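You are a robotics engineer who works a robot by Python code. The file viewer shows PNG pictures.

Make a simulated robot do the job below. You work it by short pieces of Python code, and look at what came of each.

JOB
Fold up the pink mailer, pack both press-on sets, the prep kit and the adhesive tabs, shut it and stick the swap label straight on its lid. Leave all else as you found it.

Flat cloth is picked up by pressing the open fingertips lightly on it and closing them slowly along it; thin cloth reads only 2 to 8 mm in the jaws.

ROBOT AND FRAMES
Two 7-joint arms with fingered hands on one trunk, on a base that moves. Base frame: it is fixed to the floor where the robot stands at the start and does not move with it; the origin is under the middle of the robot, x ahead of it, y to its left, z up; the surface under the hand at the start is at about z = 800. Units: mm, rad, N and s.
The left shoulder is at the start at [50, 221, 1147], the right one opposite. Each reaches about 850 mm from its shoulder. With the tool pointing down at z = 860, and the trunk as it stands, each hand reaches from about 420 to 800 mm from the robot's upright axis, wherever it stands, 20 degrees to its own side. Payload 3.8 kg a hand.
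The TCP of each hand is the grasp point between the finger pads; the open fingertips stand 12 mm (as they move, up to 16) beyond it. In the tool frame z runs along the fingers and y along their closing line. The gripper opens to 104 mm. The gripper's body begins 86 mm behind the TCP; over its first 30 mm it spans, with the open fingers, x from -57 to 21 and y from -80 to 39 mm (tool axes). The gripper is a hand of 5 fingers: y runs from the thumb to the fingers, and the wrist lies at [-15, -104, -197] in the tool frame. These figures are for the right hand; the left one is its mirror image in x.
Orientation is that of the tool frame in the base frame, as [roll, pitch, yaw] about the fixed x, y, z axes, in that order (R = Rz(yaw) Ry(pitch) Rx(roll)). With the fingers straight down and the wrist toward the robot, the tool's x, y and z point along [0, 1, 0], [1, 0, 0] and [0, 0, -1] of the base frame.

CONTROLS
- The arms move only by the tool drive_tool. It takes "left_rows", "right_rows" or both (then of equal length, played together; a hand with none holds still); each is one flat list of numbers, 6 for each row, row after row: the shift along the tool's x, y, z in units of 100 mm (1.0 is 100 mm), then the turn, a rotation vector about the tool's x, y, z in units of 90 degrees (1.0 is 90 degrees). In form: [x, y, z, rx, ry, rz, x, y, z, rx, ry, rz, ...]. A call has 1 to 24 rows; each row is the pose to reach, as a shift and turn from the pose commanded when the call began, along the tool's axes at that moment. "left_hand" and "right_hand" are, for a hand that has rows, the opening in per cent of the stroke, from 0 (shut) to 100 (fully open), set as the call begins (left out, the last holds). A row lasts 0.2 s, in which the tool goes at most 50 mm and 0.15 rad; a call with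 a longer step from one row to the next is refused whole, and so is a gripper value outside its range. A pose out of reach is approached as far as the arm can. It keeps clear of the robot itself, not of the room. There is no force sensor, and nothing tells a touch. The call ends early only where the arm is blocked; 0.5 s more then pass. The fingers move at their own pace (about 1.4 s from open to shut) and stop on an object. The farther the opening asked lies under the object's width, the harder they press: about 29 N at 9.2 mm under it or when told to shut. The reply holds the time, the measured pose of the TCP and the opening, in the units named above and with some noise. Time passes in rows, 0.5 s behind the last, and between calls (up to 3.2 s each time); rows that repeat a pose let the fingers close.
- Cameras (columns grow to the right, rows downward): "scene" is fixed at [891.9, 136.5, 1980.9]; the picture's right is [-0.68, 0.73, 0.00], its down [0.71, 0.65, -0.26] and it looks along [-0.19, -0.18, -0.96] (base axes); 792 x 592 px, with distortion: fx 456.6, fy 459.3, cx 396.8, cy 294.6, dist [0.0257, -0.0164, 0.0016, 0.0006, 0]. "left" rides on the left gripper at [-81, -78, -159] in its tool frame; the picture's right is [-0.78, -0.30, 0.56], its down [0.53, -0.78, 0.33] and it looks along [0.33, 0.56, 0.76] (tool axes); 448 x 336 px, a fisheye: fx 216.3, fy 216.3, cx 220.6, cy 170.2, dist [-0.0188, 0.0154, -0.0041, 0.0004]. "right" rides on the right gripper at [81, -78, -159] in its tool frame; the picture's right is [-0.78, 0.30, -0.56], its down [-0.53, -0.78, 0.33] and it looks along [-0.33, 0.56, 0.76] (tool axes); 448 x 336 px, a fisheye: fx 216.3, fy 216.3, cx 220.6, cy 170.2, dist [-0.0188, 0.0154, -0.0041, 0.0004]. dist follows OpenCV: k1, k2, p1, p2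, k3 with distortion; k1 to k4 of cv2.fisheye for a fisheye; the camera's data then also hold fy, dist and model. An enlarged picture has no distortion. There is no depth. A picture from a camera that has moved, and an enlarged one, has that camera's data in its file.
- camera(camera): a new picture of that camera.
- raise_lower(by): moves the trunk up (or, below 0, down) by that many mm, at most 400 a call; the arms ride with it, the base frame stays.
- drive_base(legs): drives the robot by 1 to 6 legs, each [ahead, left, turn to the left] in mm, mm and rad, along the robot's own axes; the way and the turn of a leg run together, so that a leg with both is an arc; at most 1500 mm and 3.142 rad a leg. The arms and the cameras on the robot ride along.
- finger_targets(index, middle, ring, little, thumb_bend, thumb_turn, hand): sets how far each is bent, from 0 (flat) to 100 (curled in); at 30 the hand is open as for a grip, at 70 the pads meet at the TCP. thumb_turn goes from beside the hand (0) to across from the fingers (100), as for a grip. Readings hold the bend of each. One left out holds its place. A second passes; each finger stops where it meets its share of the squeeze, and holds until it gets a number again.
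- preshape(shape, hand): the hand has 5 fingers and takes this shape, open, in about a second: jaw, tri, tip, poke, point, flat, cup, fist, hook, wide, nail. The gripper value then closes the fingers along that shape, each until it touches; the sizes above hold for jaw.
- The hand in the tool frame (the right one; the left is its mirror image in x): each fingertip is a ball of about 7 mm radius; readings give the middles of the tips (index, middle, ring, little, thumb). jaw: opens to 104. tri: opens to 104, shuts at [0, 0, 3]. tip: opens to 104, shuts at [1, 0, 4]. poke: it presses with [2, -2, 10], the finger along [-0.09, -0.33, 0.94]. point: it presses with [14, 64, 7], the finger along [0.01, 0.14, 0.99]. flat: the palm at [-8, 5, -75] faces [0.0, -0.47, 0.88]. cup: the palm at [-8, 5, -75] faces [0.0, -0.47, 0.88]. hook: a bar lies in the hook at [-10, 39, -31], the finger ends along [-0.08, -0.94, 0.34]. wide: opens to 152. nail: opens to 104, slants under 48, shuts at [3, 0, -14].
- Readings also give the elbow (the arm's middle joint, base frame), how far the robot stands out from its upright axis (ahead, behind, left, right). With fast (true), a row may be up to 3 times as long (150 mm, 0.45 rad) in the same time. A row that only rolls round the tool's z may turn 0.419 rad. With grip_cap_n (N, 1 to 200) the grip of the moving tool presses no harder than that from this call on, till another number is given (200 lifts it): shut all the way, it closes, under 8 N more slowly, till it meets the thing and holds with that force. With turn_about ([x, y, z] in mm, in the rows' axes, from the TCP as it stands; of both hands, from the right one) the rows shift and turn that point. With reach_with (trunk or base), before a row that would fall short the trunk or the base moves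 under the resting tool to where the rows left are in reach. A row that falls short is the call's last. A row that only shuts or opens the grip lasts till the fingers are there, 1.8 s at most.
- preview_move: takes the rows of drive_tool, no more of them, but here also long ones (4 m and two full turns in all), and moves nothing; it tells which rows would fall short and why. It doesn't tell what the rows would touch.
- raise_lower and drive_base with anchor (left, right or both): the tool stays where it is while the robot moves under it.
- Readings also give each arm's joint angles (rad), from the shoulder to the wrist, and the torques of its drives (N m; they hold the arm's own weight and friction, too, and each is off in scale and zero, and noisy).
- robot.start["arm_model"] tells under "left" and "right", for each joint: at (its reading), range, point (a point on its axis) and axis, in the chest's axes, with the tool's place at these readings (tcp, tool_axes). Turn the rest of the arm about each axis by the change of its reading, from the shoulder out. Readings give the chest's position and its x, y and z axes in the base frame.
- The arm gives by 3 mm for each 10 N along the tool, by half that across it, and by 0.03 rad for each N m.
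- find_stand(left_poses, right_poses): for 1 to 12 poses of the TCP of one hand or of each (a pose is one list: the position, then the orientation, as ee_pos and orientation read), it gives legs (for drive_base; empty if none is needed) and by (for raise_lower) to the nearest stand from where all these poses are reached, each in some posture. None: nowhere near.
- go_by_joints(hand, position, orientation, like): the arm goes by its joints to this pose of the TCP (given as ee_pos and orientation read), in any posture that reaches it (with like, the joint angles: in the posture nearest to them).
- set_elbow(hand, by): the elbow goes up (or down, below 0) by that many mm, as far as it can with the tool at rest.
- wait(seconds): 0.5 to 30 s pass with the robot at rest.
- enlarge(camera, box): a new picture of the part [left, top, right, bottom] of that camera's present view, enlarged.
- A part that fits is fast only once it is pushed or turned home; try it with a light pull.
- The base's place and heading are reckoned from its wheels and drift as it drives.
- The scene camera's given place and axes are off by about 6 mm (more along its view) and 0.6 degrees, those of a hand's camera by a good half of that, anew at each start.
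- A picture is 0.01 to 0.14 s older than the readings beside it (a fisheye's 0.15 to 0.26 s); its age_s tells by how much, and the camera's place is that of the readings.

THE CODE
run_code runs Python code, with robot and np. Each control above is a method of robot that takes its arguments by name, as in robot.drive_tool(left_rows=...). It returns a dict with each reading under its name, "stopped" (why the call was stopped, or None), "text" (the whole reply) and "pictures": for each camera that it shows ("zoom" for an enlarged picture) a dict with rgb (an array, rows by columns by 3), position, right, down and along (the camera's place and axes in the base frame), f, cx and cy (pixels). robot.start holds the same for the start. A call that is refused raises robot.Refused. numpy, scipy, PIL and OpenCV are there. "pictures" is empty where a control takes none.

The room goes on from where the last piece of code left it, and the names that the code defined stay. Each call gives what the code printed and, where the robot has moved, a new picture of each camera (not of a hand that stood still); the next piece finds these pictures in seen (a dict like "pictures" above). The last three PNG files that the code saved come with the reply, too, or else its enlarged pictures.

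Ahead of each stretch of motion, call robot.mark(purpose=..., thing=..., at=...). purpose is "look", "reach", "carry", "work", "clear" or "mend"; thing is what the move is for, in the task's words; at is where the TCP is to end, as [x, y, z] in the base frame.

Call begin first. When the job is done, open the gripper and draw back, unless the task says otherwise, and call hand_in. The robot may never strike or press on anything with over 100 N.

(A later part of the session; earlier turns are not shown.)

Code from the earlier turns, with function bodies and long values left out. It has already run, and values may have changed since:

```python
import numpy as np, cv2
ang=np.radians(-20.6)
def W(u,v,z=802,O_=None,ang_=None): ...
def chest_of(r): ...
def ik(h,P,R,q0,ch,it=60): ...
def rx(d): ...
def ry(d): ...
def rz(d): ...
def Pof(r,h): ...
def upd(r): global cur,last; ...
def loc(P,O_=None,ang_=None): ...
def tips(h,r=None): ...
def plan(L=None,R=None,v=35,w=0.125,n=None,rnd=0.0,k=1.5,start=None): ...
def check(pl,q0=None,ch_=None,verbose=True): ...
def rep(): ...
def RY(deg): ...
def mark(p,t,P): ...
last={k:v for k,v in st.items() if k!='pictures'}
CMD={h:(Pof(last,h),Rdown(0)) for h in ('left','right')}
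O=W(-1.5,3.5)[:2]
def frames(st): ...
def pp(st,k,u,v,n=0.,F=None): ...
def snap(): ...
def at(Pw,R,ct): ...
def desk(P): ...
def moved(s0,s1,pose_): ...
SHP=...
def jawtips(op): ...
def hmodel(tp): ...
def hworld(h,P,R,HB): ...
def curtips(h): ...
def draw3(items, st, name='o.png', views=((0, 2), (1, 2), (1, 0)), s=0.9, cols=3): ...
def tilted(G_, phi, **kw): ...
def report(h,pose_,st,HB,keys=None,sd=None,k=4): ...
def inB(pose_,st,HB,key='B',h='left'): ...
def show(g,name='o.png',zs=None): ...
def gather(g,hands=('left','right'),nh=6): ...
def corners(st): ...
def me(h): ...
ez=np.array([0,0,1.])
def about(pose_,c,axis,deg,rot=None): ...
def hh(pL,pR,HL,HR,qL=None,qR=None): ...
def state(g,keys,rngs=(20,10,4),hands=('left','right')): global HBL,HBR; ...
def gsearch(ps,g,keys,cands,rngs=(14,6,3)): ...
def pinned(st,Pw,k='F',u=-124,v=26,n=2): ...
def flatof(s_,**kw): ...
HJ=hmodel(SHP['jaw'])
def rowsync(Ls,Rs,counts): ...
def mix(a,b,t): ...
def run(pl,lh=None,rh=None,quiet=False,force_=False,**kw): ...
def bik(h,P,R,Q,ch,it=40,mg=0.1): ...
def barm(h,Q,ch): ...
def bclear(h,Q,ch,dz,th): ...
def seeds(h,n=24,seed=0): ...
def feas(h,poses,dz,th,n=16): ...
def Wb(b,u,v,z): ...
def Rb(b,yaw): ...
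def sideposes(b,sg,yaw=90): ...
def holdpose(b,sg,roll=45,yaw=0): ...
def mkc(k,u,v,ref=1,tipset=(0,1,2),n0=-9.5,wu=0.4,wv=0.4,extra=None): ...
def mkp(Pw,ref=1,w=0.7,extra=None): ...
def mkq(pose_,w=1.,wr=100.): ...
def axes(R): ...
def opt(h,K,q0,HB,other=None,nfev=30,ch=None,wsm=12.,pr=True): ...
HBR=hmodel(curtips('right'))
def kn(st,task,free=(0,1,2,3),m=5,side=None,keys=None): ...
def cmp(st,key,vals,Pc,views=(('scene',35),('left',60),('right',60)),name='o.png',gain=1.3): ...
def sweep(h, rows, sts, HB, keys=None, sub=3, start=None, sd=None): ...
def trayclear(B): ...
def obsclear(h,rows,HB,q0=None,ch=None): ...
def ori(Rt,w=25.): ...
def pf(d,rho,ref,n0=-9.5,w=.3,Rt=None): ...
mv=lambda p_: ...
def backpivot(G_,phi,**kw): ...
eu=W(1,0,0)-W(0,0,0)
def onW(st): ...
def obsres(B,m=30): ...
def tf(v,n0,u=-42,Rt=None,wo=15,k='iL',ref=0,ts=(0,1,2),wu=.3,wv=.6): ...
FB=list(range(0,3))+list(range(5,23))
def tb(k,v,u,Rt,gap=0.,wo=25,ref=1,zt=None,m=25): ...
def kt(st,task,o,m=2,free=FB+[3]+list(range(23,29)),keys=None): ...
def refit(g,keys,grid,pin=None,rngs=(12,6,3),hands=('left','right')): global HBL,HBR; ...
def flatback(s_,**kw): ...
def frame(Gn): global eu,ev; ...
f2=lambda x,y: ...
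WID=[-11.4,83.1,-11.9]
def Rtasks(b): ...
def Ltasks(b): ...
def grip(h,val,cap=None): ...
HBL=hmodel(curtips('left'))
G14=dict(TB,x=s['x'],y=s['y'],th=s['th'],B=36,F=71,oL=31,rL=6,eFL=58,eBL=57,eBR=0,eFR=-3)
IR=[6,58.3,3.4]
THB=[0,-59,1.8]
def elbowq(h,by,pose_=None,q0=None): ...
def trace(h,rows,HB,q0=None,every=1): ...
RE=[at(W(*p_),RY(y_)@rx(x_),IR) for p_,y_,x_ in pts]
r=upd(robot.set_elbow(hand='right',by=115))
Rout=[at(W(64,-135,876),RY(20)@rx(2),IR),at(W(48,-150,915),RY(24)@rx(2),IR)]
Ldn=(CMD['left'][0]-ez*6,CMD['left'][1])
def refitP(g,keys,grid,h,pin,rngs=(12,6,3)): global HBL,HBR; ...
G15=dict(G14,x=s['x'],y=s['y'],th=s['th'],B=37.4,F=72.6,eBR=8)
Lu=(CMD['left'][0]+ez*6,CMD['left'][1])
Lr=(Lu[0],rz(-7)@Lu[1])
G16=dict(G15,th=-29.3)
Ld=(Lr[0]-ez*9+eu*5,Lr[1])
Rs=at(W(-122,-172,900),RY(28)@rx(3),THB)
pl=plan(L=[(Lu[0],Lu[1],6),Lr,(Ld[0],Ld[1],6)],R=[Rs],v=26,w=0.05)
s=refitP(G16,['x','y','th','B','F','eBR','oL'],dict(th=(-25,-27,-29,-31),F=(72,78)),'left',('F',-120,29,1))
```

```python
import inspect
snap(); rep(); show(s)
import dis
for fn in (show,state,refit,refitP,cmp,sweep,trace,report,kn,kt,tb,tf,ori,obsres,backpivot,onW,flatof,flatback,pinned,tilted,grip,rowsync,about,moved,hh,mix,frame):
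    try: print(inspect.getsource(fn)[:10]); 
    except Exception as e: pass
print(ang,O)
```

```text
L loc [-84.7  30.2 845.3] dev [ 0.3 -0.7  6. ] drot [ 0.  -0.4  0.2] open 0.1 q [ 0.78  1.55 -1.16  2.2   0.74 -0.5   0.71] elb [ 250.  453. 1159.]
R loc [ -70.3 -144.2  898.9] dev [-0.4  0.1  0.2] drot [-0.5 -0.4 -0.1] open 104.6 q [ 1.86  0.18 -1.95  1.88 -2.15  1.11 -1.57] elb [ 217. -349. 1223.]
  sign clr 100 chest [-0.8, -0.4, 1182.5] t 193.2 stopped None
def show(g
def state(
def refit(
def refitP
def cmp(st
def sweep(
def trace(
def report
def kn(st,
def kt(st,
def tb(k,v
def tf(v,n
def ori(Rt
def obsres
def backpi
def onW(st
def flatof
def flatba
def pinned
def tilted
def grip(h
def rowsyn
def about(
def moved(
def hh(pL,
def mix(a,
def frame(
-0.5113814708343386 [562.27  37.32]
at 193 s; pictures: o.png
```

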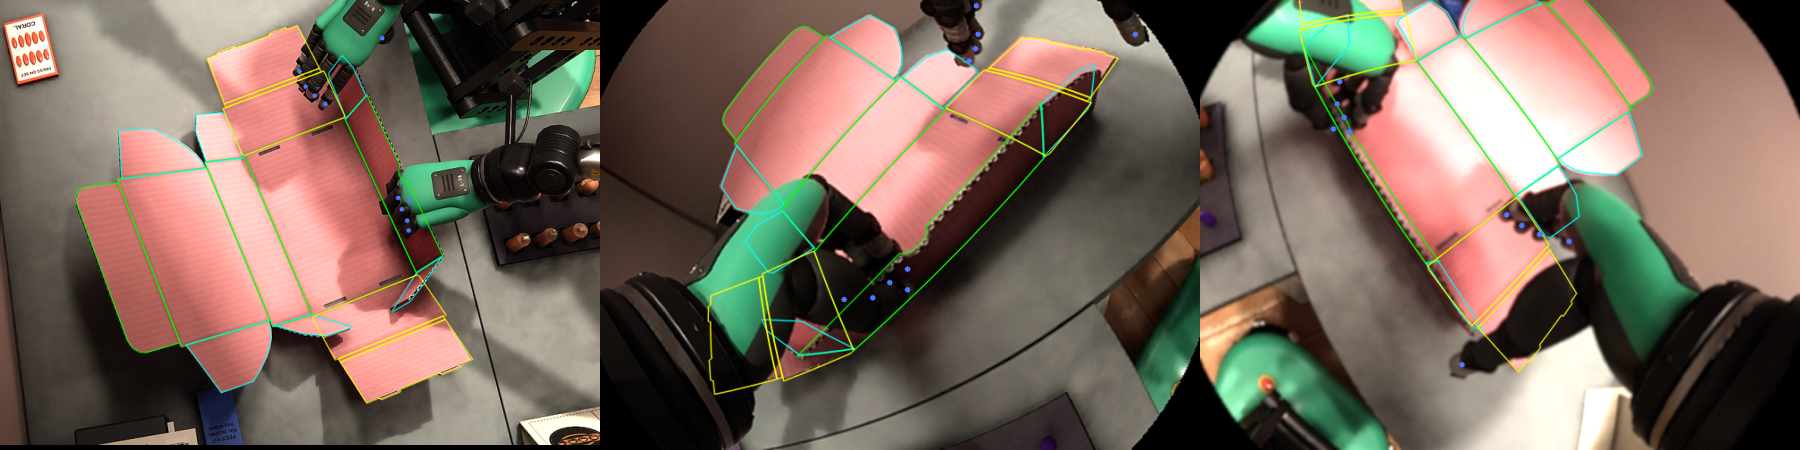

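```python
frame(s); HBL=hmodel(curtips('left')); HBR=hmodel(curtips('right'))
print(loc(tips('right')).round(), axes(CMD['right'][1]), curtips('right'))
TH=curtips('right')[4]
def earpt(st,key,e,rho,r,off=9.):
    sg=-1 if key[2]=='R' else 1; su=-1 if key[1]=='F' else 1
    return pp(dict(st,**{key:e}),key,su*(74.5+rho),sg*(115+r),-off)
Rr=CMD['right'][1]
es=[-20,0,25,50,75,100,120,135]
for yawd in (0,):
    wps=[at(earpt(s,'eFR',e,45,45 if e<60 else 40),rz(yawd)@Rr,TH) for e in es]
    for e,p_ in zip(es,wps):
        print(e,loc(hworld('right',*p_,HBR)[4,:3]).round(),report('right',p_,dict(s,eFR=max(e,-3)),HBR),hh(CMD['left'],p_,HBL,HBR))
    trace('right',wps,HBR)
```

```text
[[ -35. -118.  893.]
 [ -27. -133.  893.]
 [ -19. -147.  896.]
 [ -16. -163.  915.]
 [-138. -172.  900.]] ('y', [0.91, 0.41, -0.05], 'z', [-0.05, -0.02, -1.0]) [[  6.4  57.9   3.2]
 [-10.4  58.8   3.8]
 [-26.8  59.7   0.3]
 [-42.9  55.4 -18.1]
 [ -0.7 -58.7   1.9]]
-20 [-110. -154.  840.] ['33:eFR -7', '32:eFR -1', '34:eFR 4', '4:eFR 13'] ('d 32 L49 R49', [-212.0, -23.0, 996.0], [-161.0, -84.0, 1011.0])
0 [ -96. -160.  844.] ['34:eFR -9', '33:eFR -3', '4:eFR 0', '32:eFR 9'] ('d 46 L49 R49', [-212.0, -23.0, 996.0], [-146.0, -90.0, 1015.0])
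25 [ -77. -160.  849.] ['34:eFR -10', '33:eFR -2', '4:eFR -0', '32:eFR 12'] ('d 61 L49 R49', [-212.0, -23.0, 996.0], [-127.0, -90.0, 1020.0])
50 [ -59. -151.  854.] ['34:eFR -9', '33:eFR -3', '4:eFR 0', '32:eFR 12'] ('d 71 L49 R49', [-212.0, -23.0, 996.0], [-110.0, -81.0, 1025.0])
75 [ -52. -134.  856.] ['33:eFR -8', '34:eFR -6', '4:eFR 0', '32:eFR 9'] ('d 71 L49 R49', [-212.0, -23.0, 996.0], [-103.0, -64.0, 1027.0])
100 [ -48. -117.  858.] ['33:eFR -5', '34:eFR -3', '4:eFR 0', '32:eFR 9'] ('d 66 L44 R49', [-147.0, 61.0, 974.0], [-98.0, -47.0, 1029.0])
120 [ -49. -103.  857.] ['4:eFR -0', '34:eFR 0', '33:eFR 1', '32:eFR 13'] ('d 54 L44 R49', [-147.0, 61.0, 974.0], [-100.0, -33.0, 1028.0])
135 [-54. -93. 856.] ['4:eFR 0', '34:eFR 2', '33:eFR 5', '32:eFR 17'] ('d 44 L44 R49', [-147.0, 61.0, 974.0], [-104.0, -23.0, 1027.0])
['61(9)', '58(9)', '56(9)', '56(9)', '60(9)', '67(9)', '75(9)', '76(5)'] [ 1.69 -0.11 -1.97  1.25 -2.04  0.94 -1.85] [ 247. -268. 1171.]
at 193 s; pictures: none, as the robot has not moved
```

```python
pts=[(-116,-164,853),(-78,-163,856),(-54,-142,860),(-48,-114,861),(-56,-90,859)]
wps=[at(W(*p_),Rr,TH) for p_ in pts]
pl=plan(R=[wps[0]+(30,)]+[w_+(18,) for w_ in wps[1:]],rnd=0.5)
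print(len(pl['right']),sweep('right',pl['right'][:4],s,HBR)); trace('right',pl['right'],HBR,every=2)
print(hh(CMD['left'],pl['right'][1],HBL,HBR),hh(CMD['left'],pl['right'][2],HBL,HBR),hh(CMD['left'],pl['right'][-1],HBL,HBR))
mark('work','pink mailer: front right ear',wps[-1][0])
run(pl)
s1=refit(dict(s,eFR=120),['x','y','th','F','B','eFR','oL'],{'eFR':[90,110,130],'th':[s['th'],s['th']+4]}); show(s1)
```

```text
11 ['4:eFR 37', '34:eFR 17', '34:eFR -0', '34:eFR -9']
['92(9)', '66(9)', '60(9)', '60(9)', '72(9)', '77(5)'] [ 1.7  -0.12 -1.96  1.25 -2.04  0.95 -1.85] [ 247. -266. 1172.]
('d 45 L49 R49', [-212.0, -23.0, 996.0], [-174.0, -97.0, 1040.0]) ('d 43 L49 R49', [-212.0, -23.0, 996.0], [-161.0, -94.0, 1025.0]) ('d 42 L44 R49', [-147.0, 61.0, 974.0], [-107.0, -20.0, 1030.0])
L loc [-88.8  30.  845.2] dev [-1.   1.7  5.9] drot [ 0.  -0.7  0.1] open 0.7 q [ 0.78  1.54 -1.17  2.19  0.73 -0.5   0.71] elb [ 249.  451. 1163.]
R loc [ -2.7 -66.  858.5] dev [ 0.1 -0.8  0.7] drot [-0.1 -0.5  0.1] open 101.4 q [ 1.61 -0.09 -1.86  1.25 -2.14  1.02 -1.89] elb [ 242. -273. 1154.]
  sign clr 64 chest [-0.4, 0.1, 1183.7] t 195.9 stopped None
{'x': 570.98, 'y': 41.77, 'th': -25.72, 'F': 74.28, 'B': 37.84, 'eFR': 80.88, 'oL': 32.01} n 332 rms 0.95
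at 196 s; pictures: scene, right, o.png
```

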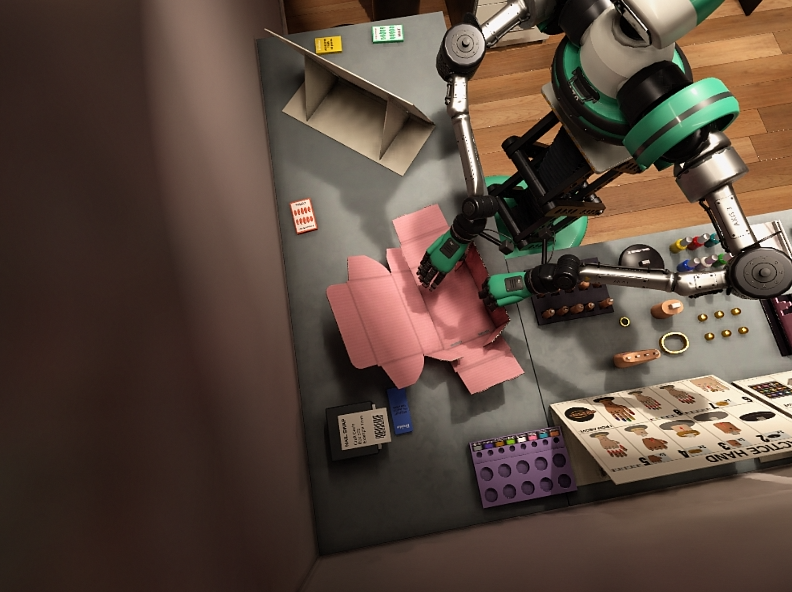

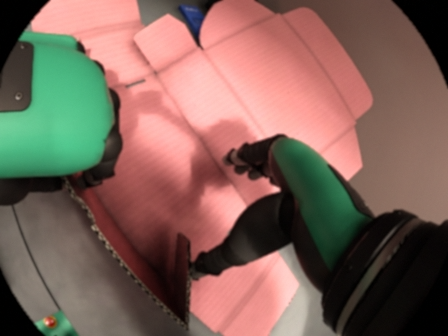

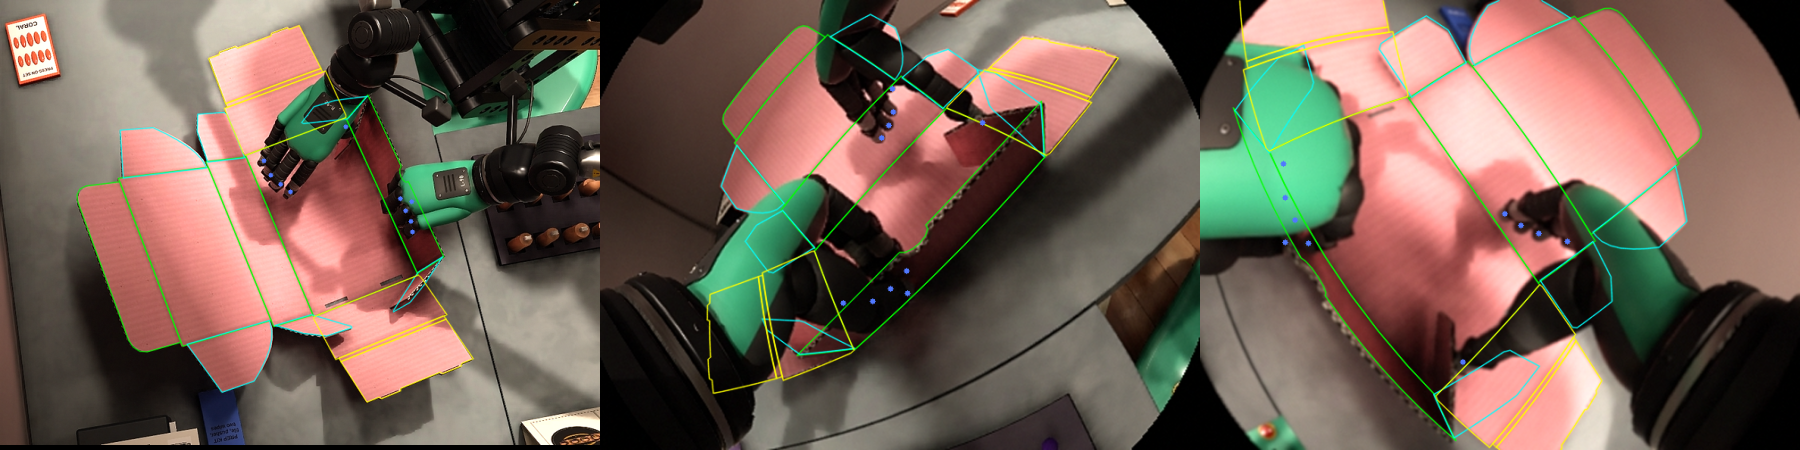

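```python
s=dict(s1,eFR=70); frame(s); HBR=hmodel(jawtips(104)); IX=jawtips(104)[0]
def R_(yaw,tilt=0,roll=0): return RY(yaw)@rx(tilt)@ry(roll)
path=[((70,-100,885),R_(24,5)),((128,-168,878),R_(18,8)),((147,-172,852),R_(15,10)),((143,-172,830),R_(15,10)),((95,-171,826),R_(15,10)),((62,-163,826),R_(20,10)),((40,-146,826),R_(28,10)),((30,-126,828),R_(34,10))]
wps=[at(W(*p_),R,IX) for p_,R in path]
sts=[dict(s,eFR=90),s,s,s,dict(s,B=70,eBR=10),dict(s,B=80,eBR=35),dict(s,B=80,eBR=65),dict(s,B=80,eBR=85)]
for w_,st in zip(wps,sts): print(loc(hworld('right',*w_,HBR)[4,:3]).round(),report('right',w_,st,HBR,k=5),report('right',w_,st,HBR,keys=['dR','lid'],k=1),hh(CMD['left'],w_,HBL,HBR)[0])
pl=plan(R=[w_+(35,) for w_ in wps[:3]]+[wps[3]+(25,)],rnd=0.6); print(sweep('right',pl['right'],s,HBR)); q=trace('right',pl['right'],HBR)
trace('right',wps[3:],HBR,q)
for b in (70,80,90): print(b,report('left',CMD['left'],dict(s,B=b),HBL,keys=['B','lid','T','dL'],k=1))
```

```text
[ -34. -153.  897.] ['4:eFR 33', '34:eFR 37', '33:eFR 43', '2:eBR 52', '1:eBR 54'] ['2:dR 56'] d 113 L49 R49
[  20. -210.  896.] ['0:eBR 25', '10:dR 30', '16:dR 30', '1:eBR 31', '15:dR 32'] ['0:dR 27'] d 177 L5 R49
[  37. -208.  874.] ['9:dR 11', '14:dR 14', '10:dR 14', '8:dR 15', '0:eBR 15'] ['9:dR 11'] d 169 L5 R49
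[  33. -208.  852.] ['10:eBR 10', '9:eBR 11', '8:dR 13', '0:eBR 14', '7:dR 15'] ['8:dR 13'] d 154 L5 R49
[ -15. -207.  848.] ['8:eBR -1', '7:eBR 0', '9:eBR 5', '10:eBR 9', '0:eBR 12'] ['6:dR 16'] d 136 L5 R49
[ -44. -208.  848.] ['7:eBR -4', '8:eBR -2', '9:eBR 1', '10:eBR 4', '0:eBR 5'] ['12:dR 26'] d 130 L49 R49
[ -59. -205.  848.] ['7:eBR -5', '8:eBR -3', '9:eBR -1', '10:eBR 1', '0:eBR 3'] ['13:dR 31'] d 111 L49 R49
[ -62. -195.  850.] ['8:eBR -7', '9:eBR -6', '7:eBR -5', '10:eBR -4', '0:eBR -2'] ['13:dR 32'] d 99 L49 R49
['4:eFR 19', '4:eFR -1', '4:eFR -2', '4:eFR 21', '0:eBR 26', '0:eBR 13', '0:eBR 9', '10:eBR 10']
['67(9)', '56(9)', '52(9)', '47(9)', '43(11)', '30(11)', '15(9)', '11(9)'] [ 1.59  0.13 -1.84  1.12 -1.93  0.99 -2.15] [ 226. -334. 1147.]
['11(9)', '19(11)', '26(11)', '30(11)', '33(9)'] [ 1.64  0.22 -1.89  1.52 -2.    0.95 -2.15] [ 216. -358. 1160.]
70 ['14:B 143']
80 ['13:B 136']
90 ['17:lid 121']
at 196 s; pictures: none, as the robot has not moved
```

```python
for yaw,tilt,roll in [(15,10,0),(0,10,0),(-10,10,0),(15,0,0),(0,0,0),(0,5,10),(0,5,-10),(15,10,10),(15,10,-10),(0,10,-15),(0,10,15)]:
    R0=R_(yaw,tilt,roll)
    path=[((70,-100,888),mix((ez,CMD['right'][1]),(ez,R0),0.4)[1]),((128,-168,880),R0),((147,-172,852),R0),((143,-172,830),R0),((95,-171,826),R0),((62,-163,826),R0)]
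    wps=[at(W(*p_),R,IX) for p_,R in path]
    print(yaw,tilt,roll,axes(R0),end=' '); trace('right',wps,HBR)
```

```text
15 10 0 ('y', [0.95, 0.25, -0.17], 'z', [-0.17, -0.04, -0.98]) ['57(9)', '43(9)', '22(9)', '10(9)', '18(11)', '30(11)'] [ 1.63  0.22 -1.89  1.49 -2.07  1.07 -1.84] [ 216. -357. 1158.]
0 10 0 ('y', [0.98, -0.0, -0.17], 'z', [-0.17, -0.0, -0.98]) ['62(9)', '45(9)', '26(9)', '16(9)', '23(9)', '31(9)'] [ 1.62  0.12 -1.87  1.42 -2.08  1.21 -1.58] [ 228. -332. 1154.]
-10 10 0 ('y', [0.97, -0.17, -0.17], 'z', [-0.17, 0.03, -0.98]) ['65(9)', '51(9)', '36(9)', '29(9)', '30(9)', '38(9)'] [ 1.6   0.05 -1.86  1.35 -2.07  1.3  -1.43] [ 235. -312. 1150.]
15 0 0 ('y', [0.97, 0.26, 0.0], 'z', [0.0, 0.0, -1.0]) ['56(9)', '36(11)', '14(11)', '4(11)', '19(11)', '33(11)'] [ 1.62  0.25 -1.94  1.62 -2.36  1.05 -1.61] [ 210. -367. 1152.]
0 0 0 ('y', [1.0, 0.0, 0.0], 'z', [0.0, 0.0, -1.0]) ['61(9)', '42(9)', '24(9)', '15(9)', '25(9)', '35(9)'] [ 1.61  0.12 -1.94  1.53 -2.31  1.24 -1.38] [ 227. -332. 1150.]
0 5 10 ('y', [1.0, -0.0, -0.09], 'z', [-0.09, 0.17, -0.98]) ['54(9)', '33(11)', '13(11)', '4(11)', '17(11)', '29(9)'] [ 1.57  0.25 -1.88  1.58 -2.29  1.1  -1.38] [ 210. -364. 1142.]
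0 5 -10 ('y', [1.0, -0.0, -0.09], 'z', [-0.09, -0.17, -0.98]) ['71(9)', '61(9)', '47(9)', '40(9)', '43(9)', '52(9)'] [ 1.64 -0.01 -1.94  1.35 -2.12  1.33 -1.58] [ 240. -297. 1158.]
15 10 10 ('y', [0.95, 0.25, -0.17], 'z', [-0.21, 0.12, -0.97]) ['50(9)', '29(11)', '6(11)', '-8(11)', '2(12)', '16(12)'] [ 1.59  0.32 -1.85  1.54 -2.07  0.94 -1.81] [ 199. -384. 1146.]
15 10 -10 ('y', [0.95, 0.25, -0.17], 'z', [-0.12, -0.21, -0.97]) ['65(9)', '53(9)', '34(9)', '23(9)', '30(9)', '39(9)'] [ 1.66  0.1  -1.93  1.41 -2.06  1.19 -1.89] [ 231. -326. 1166.]
0 10 -15 ('y', [0.98, -0.0, -0.17], 'z', [-0.17, -0.26, -0.95]) ['76(9)', '76(9)', '66(9)', '61(9)', '56(9)', '64(9)'] [ 1.64 -0.08 -1.93  1.21 -2.    1.38 -1.74] [ 245. -276. 1159.]
0 10 15 ('y', [0.98, -0.0, -0.17], 'z', [-0.17, 0.26, -0.95]) ['50(9)', '26(11)', '4(11)', '-7(11)', '8(11)', '22(11)'] [ 1.55  0.3  -1.83  1.57 -2.2   1.02 -1.43] [ 202. -377. 1137.]
at 196 s; pictures: none, as the robot has not moved
```

```python
R0=R_(0,10,-13)
path=[((66,-92,897),mix((ez,CMD['right'][1]),(ez,R0),0.35)[1]),((130,-172,882),R0),((148,-178,854),R0),((144,-179,832),R0),((96,-178,828),R_(5,10,-13)),((62,-169,828),R_(17,10,-12)),((40,-151,828),R_(27,10,-10)),((29,-130,830),R_(34,10,-8))]
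wps=[at(W(*p_),R,IX) for p_,R in path]
for w_,st in zip(wps,sts): print(loc(hworld('right',*w_,HBR)[4,:3]).round(),report('right',w_,st,HBR,k=4),report('right',w_,st,HBR,keys=['dR','lid'],k=1),report('right',w_,st,HBR,keys=['eFR','F'],k=1),hh(CMD['left'],w_,HBL,HBR)[0])
pl=plan(R=[w_+(35,) for w_ in wps[:3]]+[wps[3]+(25,)],rnd=0.6); print(sweep('right',pl['right'],s,HBR)); q=trace('right',pl['right'],HBR)
trace('right',wps[3:],HBR,q)
```

```text
[ -44. -130.  911.] ['4:eFR 26', '34:eFR 35', '33:eFR 47', '32:eFR 61'] ['1:lid 70'] ['4:eFR 26'] d 95 L44 R49
[  15. -177.  905.] ['0:dR 29', '10:dR 31', '9:dR 35', '16:dR 36'] ['0:dR 29'] ['4:eFR 55'] d 135 L5 R49
[  33. -183.  877.] ['9:dR 11', '8:dR 13', '10:dR 16', '14:dR 17'] ['9:dR 11'] ['4:eFR 63'] d 128 L5 R49
[  29. -184.  855.] ['8:dR 12', '7:dR 12', '10:eBR 13', '9:eBR 14'] ['8:dR 12'] ['4:eFR 57'] d 112 L5 R49
[ -18. -193.  851.] ['7:eBR -2', '8:eBR -0', '9:eBR 6', '10:eBR 10'] ['6:dR 12'] ['33:eFR 39'] d 87 L5 R49
[ -46. -208.  851.] ['7:eBR -7', '8:eBR -4', '9:eBR 1', '10:eBR 5'] ['12:dR 23'] ['31:eFR 35'] d 98 L35 R49
[ -60. -208.  851.] ['7:eBR -7', '8:eBR -5', '9:eBR -0', '10:eBR 4'] ['13:dR 32'] ['31:eFR 34'] d 84 L49 R49
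[ -63. -199.  853.] ['8:eBR -7', '9:eBR -4', '7:eBR -4', '10:eBR -1'] ['19:dR 35'] ['31:eFR 28'] d 77 L49 R49
['4:eFR 21', '4:eFR 11', '4:eFR 12', '4:eFR 24', '0:eBR 30', '10:dR 18', '8:dR 10', '8:dR 11']
['70(5)', '74(9)', '77(9)', '74(9)', '70(9)', '60(9)', '50(9)', '48(9)'] [ 1.59 -0.12 -1.89  0.87 -1.97  1.25 -2.01] [ 246. -263. 1147.]
['48(9)', '40(9)', '40(9)', '42(9)', '42(9)'] [ 1.68  0.16 -1.92  1.52 -2.06  1.04 -2.12] [ 224. -342. 1170.]
at 196 s; pictures: none, as the robot has not moved
```

```python
mark('reach','pink mailer: back right ear',wps[3][0])
run(pl)
s1=refit(s,['x','y','th','F','B','eFR','eBR','oL'],{'eFR':[55,70,85]}); show(s1)
```

```text
L loc [-89.6  29.9 845.1] dev [-0.8  1.5  5.8] drot [-0.1 -0.6  0. ] open 0.6 q [ 0.78  1.55 -1.17  2.19  0.73 -0.5   0.7 ] elb [ 249.  451. 1163.]
R loc [  88.5 -185.1  848.7] dev [ 1.1 -1.   2. ] drot [-0.2 -0.6 -0.1] open 101.8 q [ 1.48 -0.08 -1.65  0.89 -2.22  1.36 -2.05] elb [ 244. -273. 1118.]
  sign clr 33 chest [0.7, 0.2, 1182.2] t 198.2 stopped None
{'x': 571.01, 'y': 41.86, 'th': -25.72, 'F': 74.27, 'B': 37.81, 'eFR': 69.65, 'eBR': 1.54, 'oL': 31.97} n 300 rms 0.88
at 198 s; pictures: scene, right, o.png
```

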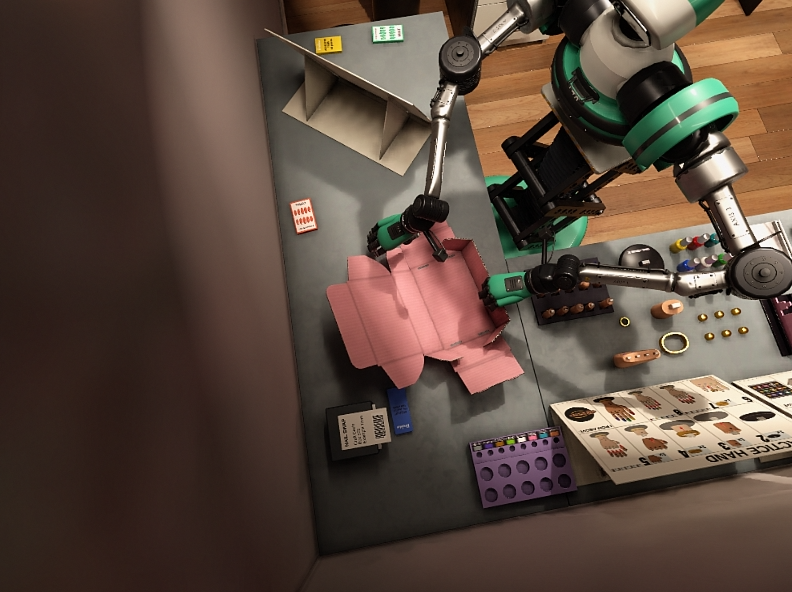

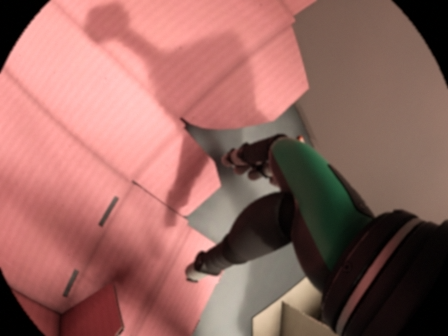

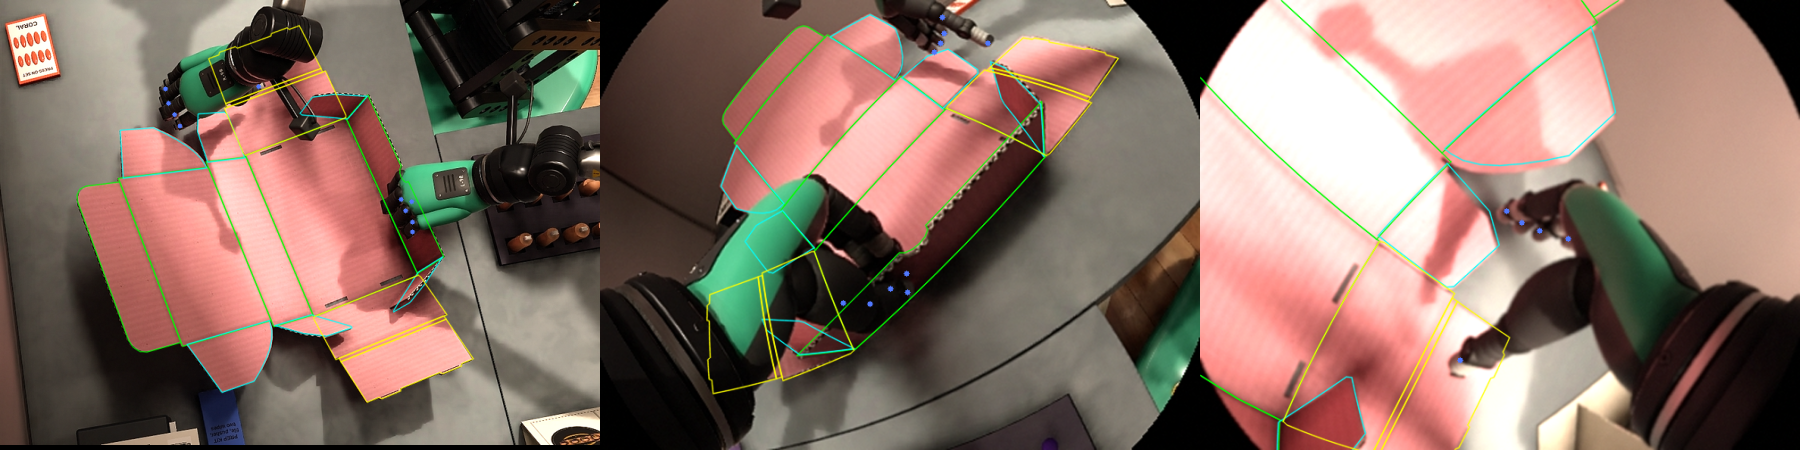

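```python
s=s1; frame(s)
path=[((100,-174,828),R_(4,10,-13)),((62,-164,828),R_(16,10,-13)),((41,-147,828),R_(26,10,-12)),((31,-127,830),R_(32,10,-10))]
wps=[at(W(*p_),R,IX)+(20,) for p_,R in path]; pl=plan(R=wps,rnd=0.5)
trace('right',pl['right'],HBR)
for by in (40,60,80):
    q,z=elbowq('right',by); print(by,z.round(),end=' '); trace('right',pl['right'],HBR,q)
```

```text
['31(9)', '26(9)', '24(9)', '21(9)', '21(9)', '23(9)', '24(9)', '25(9)'] [ 1.48  0.17 -1.7   1.5  -2.24  1.24 -2.2 ] [ 219. -341. 1117.]
40 40.0 ['54(9)', '53(9)', '54(9)', '54(9)', '56(9)', '57(9)', '57(9)', '57(9)'] [ 1.76  0.08 -2.02  1.5  -2.    1.02 -2.05] [ 233. -323. 1190.]
60 60.0 ['74(9)', '76(9)', '79(9)', '82(9)', '86(9)', '87(9)', '88(9)', '87(9)'] [ 1.91 -0.   -2.19  1.5  -1.86  0.87 -1.99] [ 236. -301. 1228.]
80 80.0 ['98(9)', '104(9)', '110(9)', '117(9)', '123(9)', '126(9)', '127(9)', '126(9)'] [ 2.06 -0.13 -2.37  1.5  -1.67  0.7  -1.94] [ 235. -263. 1266.]
at 198 s; pictures: none, as the robot has not moved
```

```python
mark('work','pink mailer: back right ear',wps[-1][0])
upd(robot.set_elbow(hand='right',by=65)); rep(); trace('right',pl['right'],HBR)
run(pl)
s1=refit(dict(s,B=70,eBR=80),['x','y','th','F','B','eFR','eBR','oL'],{'eBR':[50,70,90],'B':[50,60,70,80,90]}); show(s1)
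```

```text
L loc [-89.7  29.8 845. ] dev [-0.9  1.5  5.7] drot [-0.1 -0.6  0. ] open 0.4 q [ 0.78  1.55 -1.17  2.2   0.74 -0.5   0.7 ] elb [ 250.  454. 1159.]
R loc [  87.5 -183.7  849.2] dev [0.1 0.5 2.5] drot [-0.2 -0.6 -0.1] open 101.8 q [ 1.75 -0.18 -2.19  0.9  -1.67  1.12 -1.95] elb [ 253. -251. 1183.]
  sign clr 76 chest [-0.6, -0.4, 1183.6] t 199.5 stopped None
['75(9)', '77(9)', '81(9)', '84(9)', '87(9)', '89(9)', '89(9)', '89(9)'] [ 1.91 -0.01 -2.19  1.49 -1.85  0.87 -1.99] [ 236. -299. 1229.]
L loc [-88.1  27.4 845.5] dev [ 0.7 -0.9  6.2] drot [-0.1 -0.5 -0.4] open 0.8 q [ 0.78  1.54 -1.17  2.19  0.74 -0.5   0.7 ] elb [ 250.  454. 1159.]
R loc [ -14.  -162.   845.2] dev [ 0.2 -0.5  0.8] drot [-0.2 -0.4 -0.2] open 103.6 q [ 1.79  0.07 -2.05  1.5  -1.98  0.99 -2.03] elb [ 234. -321. 1198.]
  sign clr 64 chest [-0.3, -1.4, 1183.1] t 201.6 stopped None
{'x': 569.9, 'y': 39.22, 'th': -25.78, 'F': 73.8, 'B': 46.17, 'eFR': 74.4, 'eBR': 58.93, 'oL': 31.92} n 222 rms 0.79
at 202 s; pictures: scene, right, o.png
```

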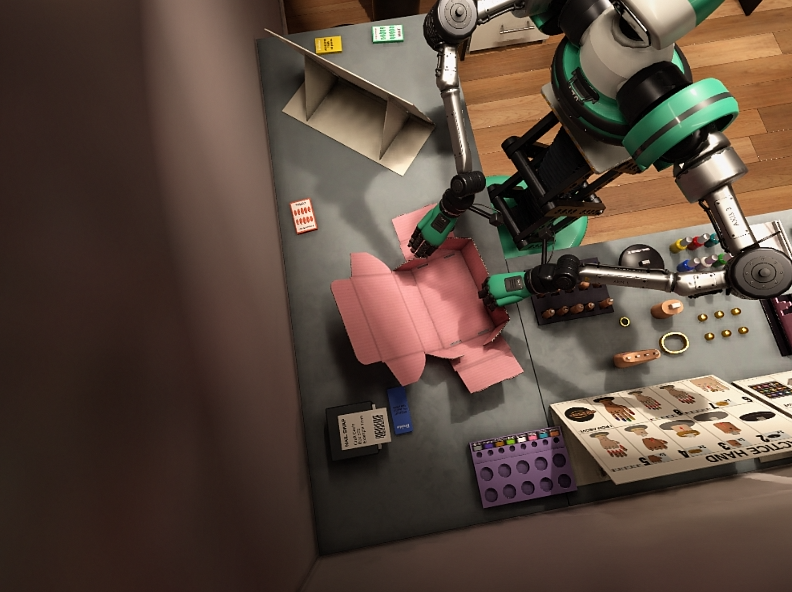

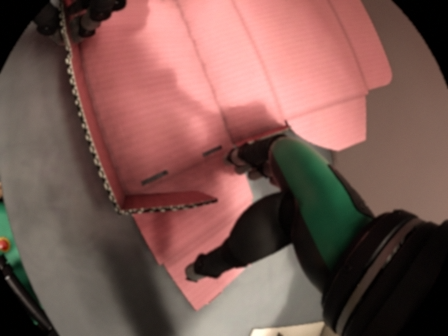

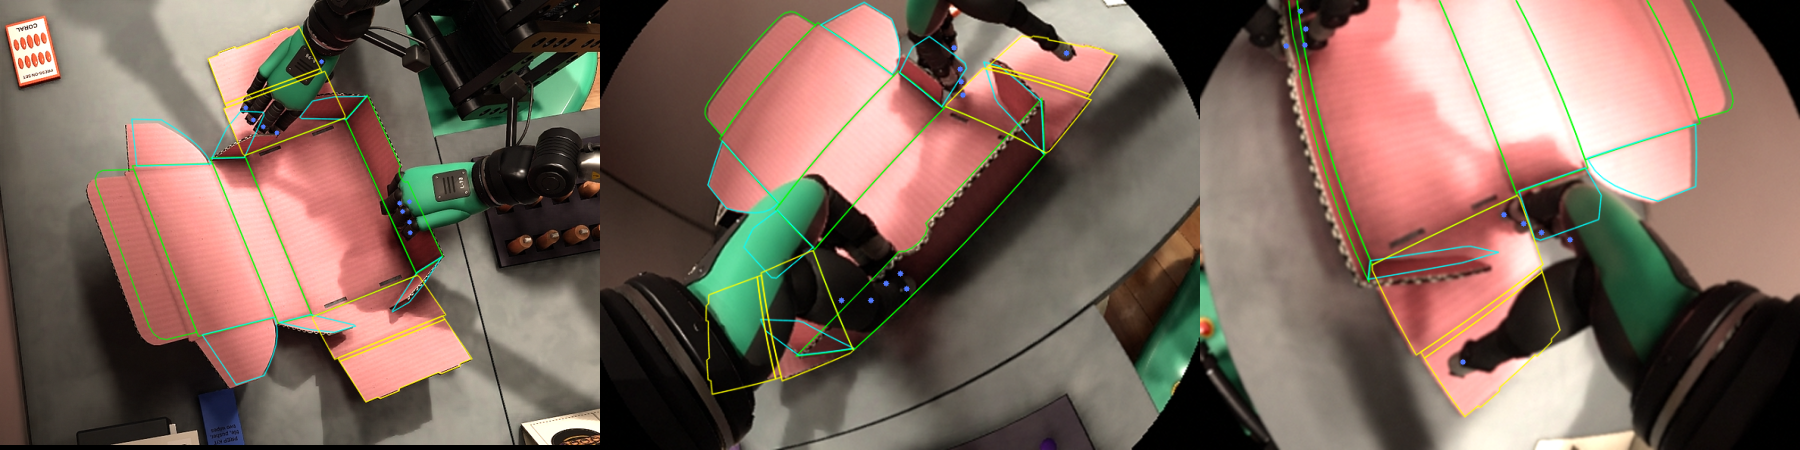

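```python
s=dict(s1,B=40,eBR=46,eFR=70); frame(s)
HW=hmodel(SHP['wide']); print(FB)
Ft=frames(s)['F']; PL=Pof(last,'left'); relP=Ft[0].T@(PL-Ft[1]); relR=Ft[0].T@CMD['left'][1]; print('relP',relP.round(1))
S1=backpivot(s,20,oR=-4); S2=backpivot(s,12,oR=22); S3=backpivot(s,4,oR=42); 
def ost(o,**k): return dict(s,oR=o,eFR=max(70,o-2),eBR=max(46,o-2),**k)
oth=lambda st: hworld('left',*onW(st),HBL)
Rt=R_(30,0,0)
K=[kt(S1,mkp(W(-100,-195,815),extra=ori(Rt,25)),oth(S1),m=6,free=[]),
   kt(S1,tb('oR',-190,-52,Rt,gap=3,zt=813),oth(S1),m=3),
   kt(S2,tb('oR',-186,-52,Rt),oth(S2)),
   kt(S3,tb('oR',-182,-50,Rt),oth(S3)),
   kt(ost(60),tb('oR',-180,-46,R_(36,0,0)),oth(s)),
   kt(ost(78),tb('oR',-178,-42,R_(44,0,0)),oth(s)),
   kt(ost(95),tb('oR',-176,-40,R_(52,0,0)),oth(s))]
q0=ik('right',*at(W(-60,-190,820),Rt,WID),last['right_joint angles'],chest_of(last))[0]
Q,Ps=opt('right',K,q0,HW,nfev=30); print(Q.round(2))
draw3([(K[i]['st'],[hworld('right',*Ps[i],HW),K[i]['other']]) for i in (1,3,6)],s,s=1.0)
```

```text
[0, 1, 2, 5, 6, 7, 8, 9, 10, 11, 12, 13, 14, 15, 16, 17, 18, 19, 20, 21, 22]
relP [-119.2   30.2   -1.4]
cost 115
[-177.0, -228.0, 808.0] y [0.85, 0.52, -0.06] z [-0.06, -0.03, -1.0] tip1 [-99.0, -195.0, 815.0] th [-247.0, -270.0, 827.0] ['3:iR 18', '28:iR 18', '21:iR 22'] zmin 807 m 0.28
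[-137.0, -221.0, 806.0] y [0.87, 0.5, -0.02] z [-0.02, -0.01, -1.0] tip1 [-59.0, -189.0, 816.0] th [-209.0, -262.0, 821.0] ['28:iR -7', '21:iR -7', '14:oR -6'] zmin 809 m 0.27
[-136.0, -229.0, 808.0] y [0.86, 0.51, -0.02] z [-0.02, -0.01, -1.0] tip1 [-58.0, -196.0, 818.0] th [-207.0, -270.0, 823.0] ['13:iR -2', '14:iR -1', '19:iR -1'] zmin 810 m 0.27
[-128.0, -229.0, 812.0] y [0.84, 0.54, -0.01] z [-0.0, -0.01, -1.0] tip1 [-52.0, -194.0, 823.0] th [-198.0, -273.0, 826.0] ['8:sR -1', '13:iR 0', '7:iR 1'] zmin 816 m 0.27
[-124.0, -219.0, 825.0] y [0.79, 0.61, 0.02] z [0.02, 0.01, -1.0] tip1 [-51.0, -178.0, 839.0] th [-190.0, -269.0, 838.0] ['8:iR -3', '7:iR -1', '9:sR 1'] zmin 830 m 0.27
[-111.0, -202.0, 840.0] y [0.73, 0.68, 0.05] z [0.04, 0.03, -1.0] tip1 [-43.0, -154.0, 856.0] th [-172.0, -258.0, 849.0] ['9:iR -1', '8:iR -1', '10:oR -0'] zmin 841 m 0.28
[-104.0, -187.0, 844.0] y [0.65, 0.75, 0.07] z [0.06, 0.04, -1.0] tip1 [-41.0, -132.0, 862.0] th [-159.0, -250.0, 852.0] ['0:oR -1', '10:eFR -0', '9:iR 3'] zmin 845 m 0.30
[[ 1.73  0.36 -2.19  2.22 -2.58  1.11 -1.35]
 [ 1.73  0.35 -2.18  2.12 -2.59  1.05 -1.37]
 [ 1.75  0.38 -2.2   2.14 -2.59  1.04 -1.38]
 [ 1.77  0.39 -2.21  2.14 -2.6   0.99 -1.42]
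 [ 1.81  0.39 -2.21  2.14 -2.6   0.92 -1.47]
 [ 1.86  0.38 -2.2   2.1  -2.58  0.82 -1.55]
 [ 1.88  0.35 -2.21  2.05 -2.57  0.73 -1.63]]
at 202 s; pictures: o.png
```

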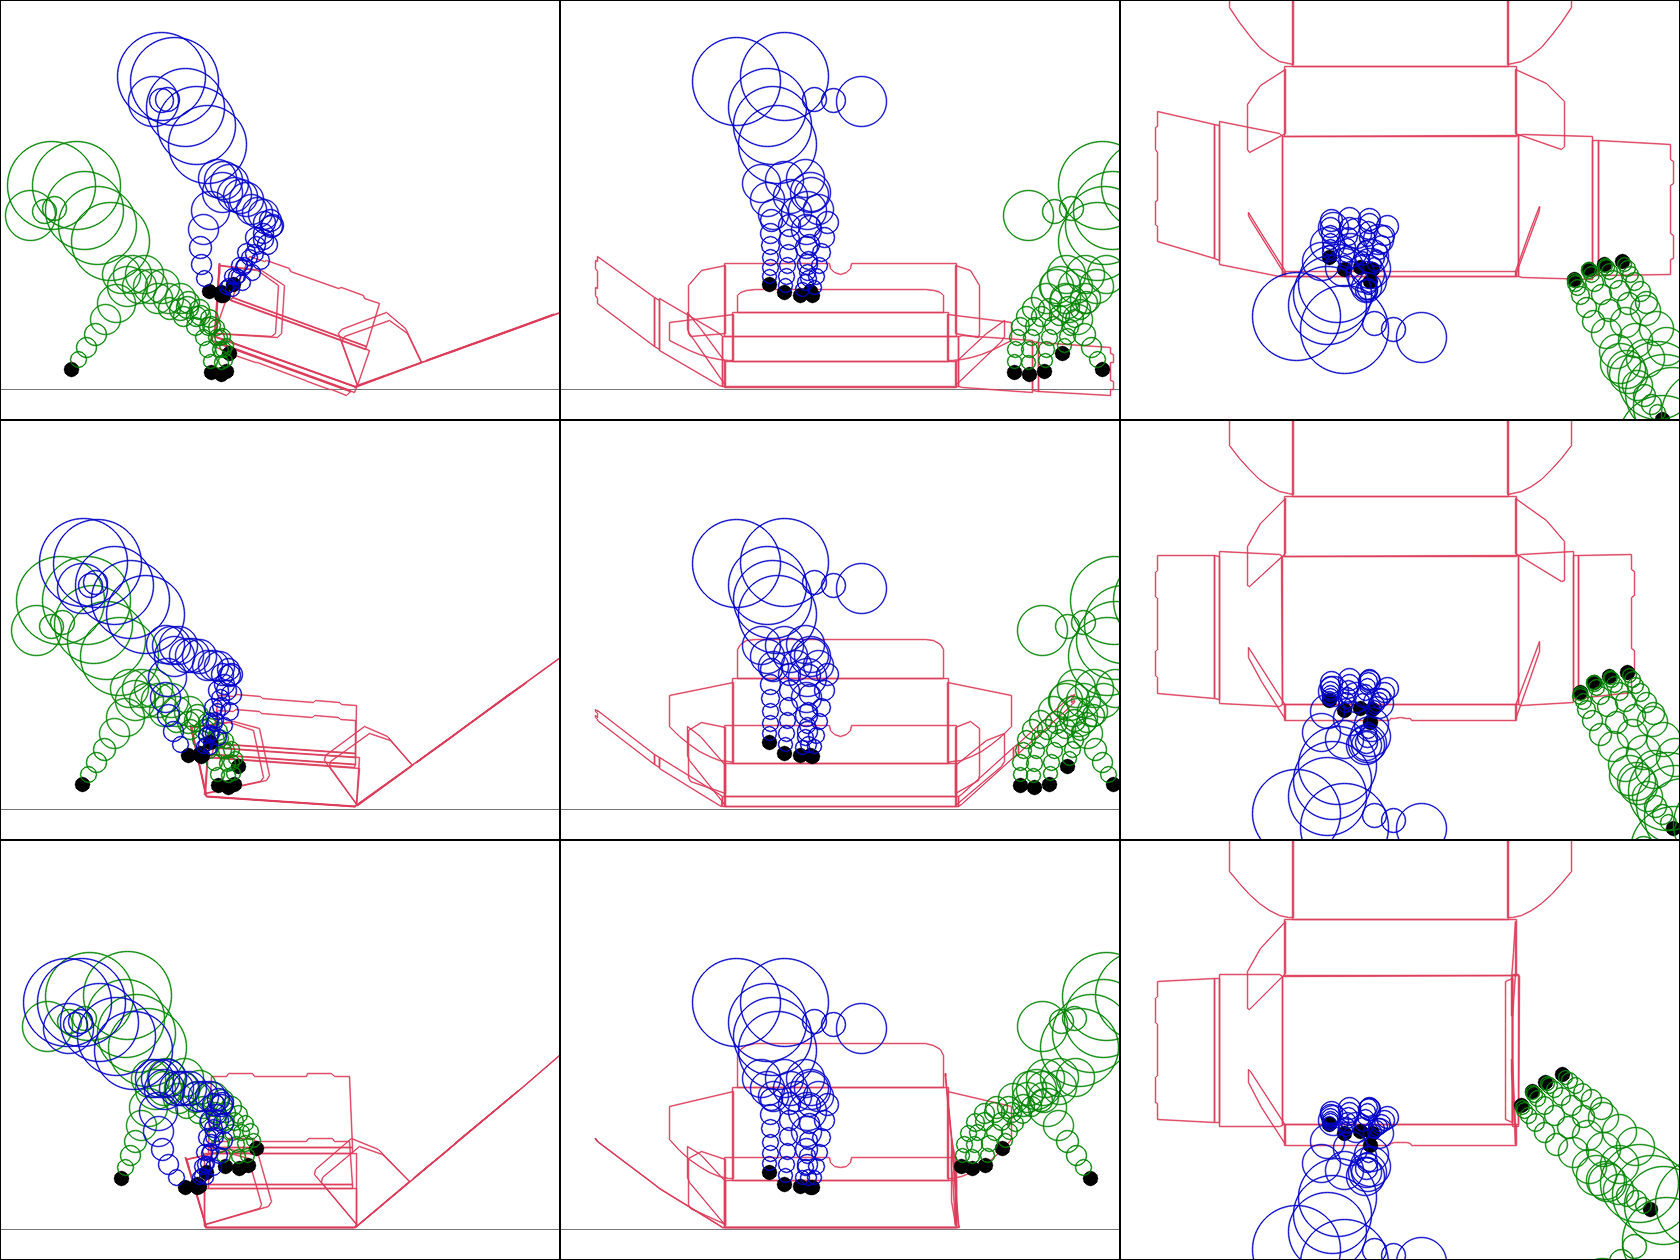

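```python
FLT=np.array([[13,99,-24],[-11,106,-19],[-32,99,-26],[-52,82,-40],[0,-98,-30.]]); HF=hmodel(FLT)
Rt=R_(32,0,0)
pre=at(W(-95,-192,822),Rt,FLT[1]); print(loc(pre[0]).round())
m1=at(W(22,-172,842),R_(32,7,-6),IX); m2=(W(-110,-226,835),R_(32,2,-1))
pl=plan(R=[m1,m2,pre],v=38,rnd=0.8)
print(sweep('right',pl['right'],s,HJ if False else hmodel(jawtips(104)))); print(sweep('right',pl['right'],s,HW)); q=trace('right',pl['right'],HW)
for nm,HB_ in (('jaw',hmodel(jawtips(104))),('wide',HW),('flat',HF)):
    B=hworld('right',*pre,HB_); print(nm,'zmin',(B[:,2]-B[:,3]).min().round(),loc(B[:5,:3]).round().tolist(),report('right',pre,s,HB_,k=2))
ch=chest_of(last); print('trunk clr',bclear('right',q[None],ch,30,np.degrees(-0.368)), hh(CMD['left'],pre,HBL,HF), desk(hworld('right',*pre,HF)[4,:3]))
```

```text
[-191. -239.  803.]
['2:eBR -9', '22:eBR -2', '16:eBR 18', '0:oR 21', '0:oR 14', '1:iR 10', '2:iR 18', '3:iR 39']
['3:eBR -3', '2:eBR -7', '1:eBR -1', '9:eFR 21', '9:eFR 25', '1:sR 18', '1:oR 16', '2:iR 26']
['62(9)', '63(11)', '62(12)', '74(12)', '88(12)', '99(11)', '100(9)', '100(9)'] [ 1.67  0.4  -2.21  2.29 -2.74  1.18 -1.31] [ 184. -408. 1159.]
jaw zmin 792.0 [[-144.0, -203.0, 800.0], [-135.0, -217.0, 799.0], [-126.0, -231.0, 803.0], [-120.0, -245.0, 822.0], [-241.0, -270.0, 801.0]] ['3:iR 44', '2:iR 46']
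wide zmin 807.0 [[-124.0, -190.0, 817.0], [-114.0, -204.0, 815.0], [-108.0, -220.0, 817.0], [-105.0, -238.0, 835.0], [-261.0, -283.0, 817.0]] ['2:iR 31', '1:oR 33']
flat zmin 814.0 [[-114.0, -175.0, 827.0], [-95.0, -192.0, 822.0], [-90.0, -214.0, 829.0], [-94.0, -239.0, 843.0], [-274.0, -291.0, 833.0]] ['1:oR 18', '2:iR 23']
trunk clr [62.26] ('d 166 L49 R49', [-213.0, -20.0, 996.0], [-307.0, -213.0, 971.0]) [253.91 -48.04]
at 202 s; pictures: none, as the robot has not moved
```

```python
pre=at(W(-95,-192,838),Rt,FLT[1])
m1=at(W(16,-168,842),R_(32,7,-6),IX); m2=(W(-110,-226,840),R_(32,2,-1))
pl=plan(R=[m1,m2,pre],v=38,rnd=0.8); trace('right',pl['right'],HW)
mark('reach','pink mailer: right side wall',pre[0])
run(pl,rh=100)
upd(robot.finger_targets(index=0,middle=0,ring=0,little=0,thumb_bend=0,hand='right')); print(curtips('right'))
s1=refit(s,['x','y','th','F','B','eFR','eBR','oL','lid'],{'eBR':[35,50],'B':[36,44]}); show(s1)
```

```text
['63(9)', '65(11)', '65(12)', '77(12)', '91(12)', '104(11)', '106(9)', '107(9)'] [ 1.71  0.41 -2.19  2.32 -2.7   1.19 -1.32] [ 183. -410. 1171.]
L loc [-87.5  29.2 843.5] dev [ 1.5 -1.8  4.2] drot [-0.1 -0.6 -0.3] open 0.3 q [ 0.78  1.54 -1.17  2.19  0.73 -0.49  0.71] elb [ 250.  451. 1158.]
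R loc [-190.8 -237.7  818.2] dev [-0.1  1.2 -0.8] drot [-0.3 -0.4 -0.4] open 151.6 q [ 1.63  0.46 -2.14  2.32 -2.73  1.23 -1.39] elb [ 176. -420. 1154.]
  sign clr 105 chest [1.2, -0.0, 1184.4] t 204.1 stopped None
[[ 12.1  96.5 -24.5]
 [-10.1  92.3  -9.6]
 [-32.4  94.4 -21.2]
 [-53.2  75.6 -36.3]
 [-19.5 -74.5  -9.9]]
{'x': 572.3, 'y': 37.02, 'th': -26.05, 'F': 71.14, 'B': 41.36, 'eFR': 70.53, 'eBR': 44.92, 'oL': 32.91, 'lid': -2.51} n 286 rms 0.77
at 205 s; pictures: scene, right, o.png
```

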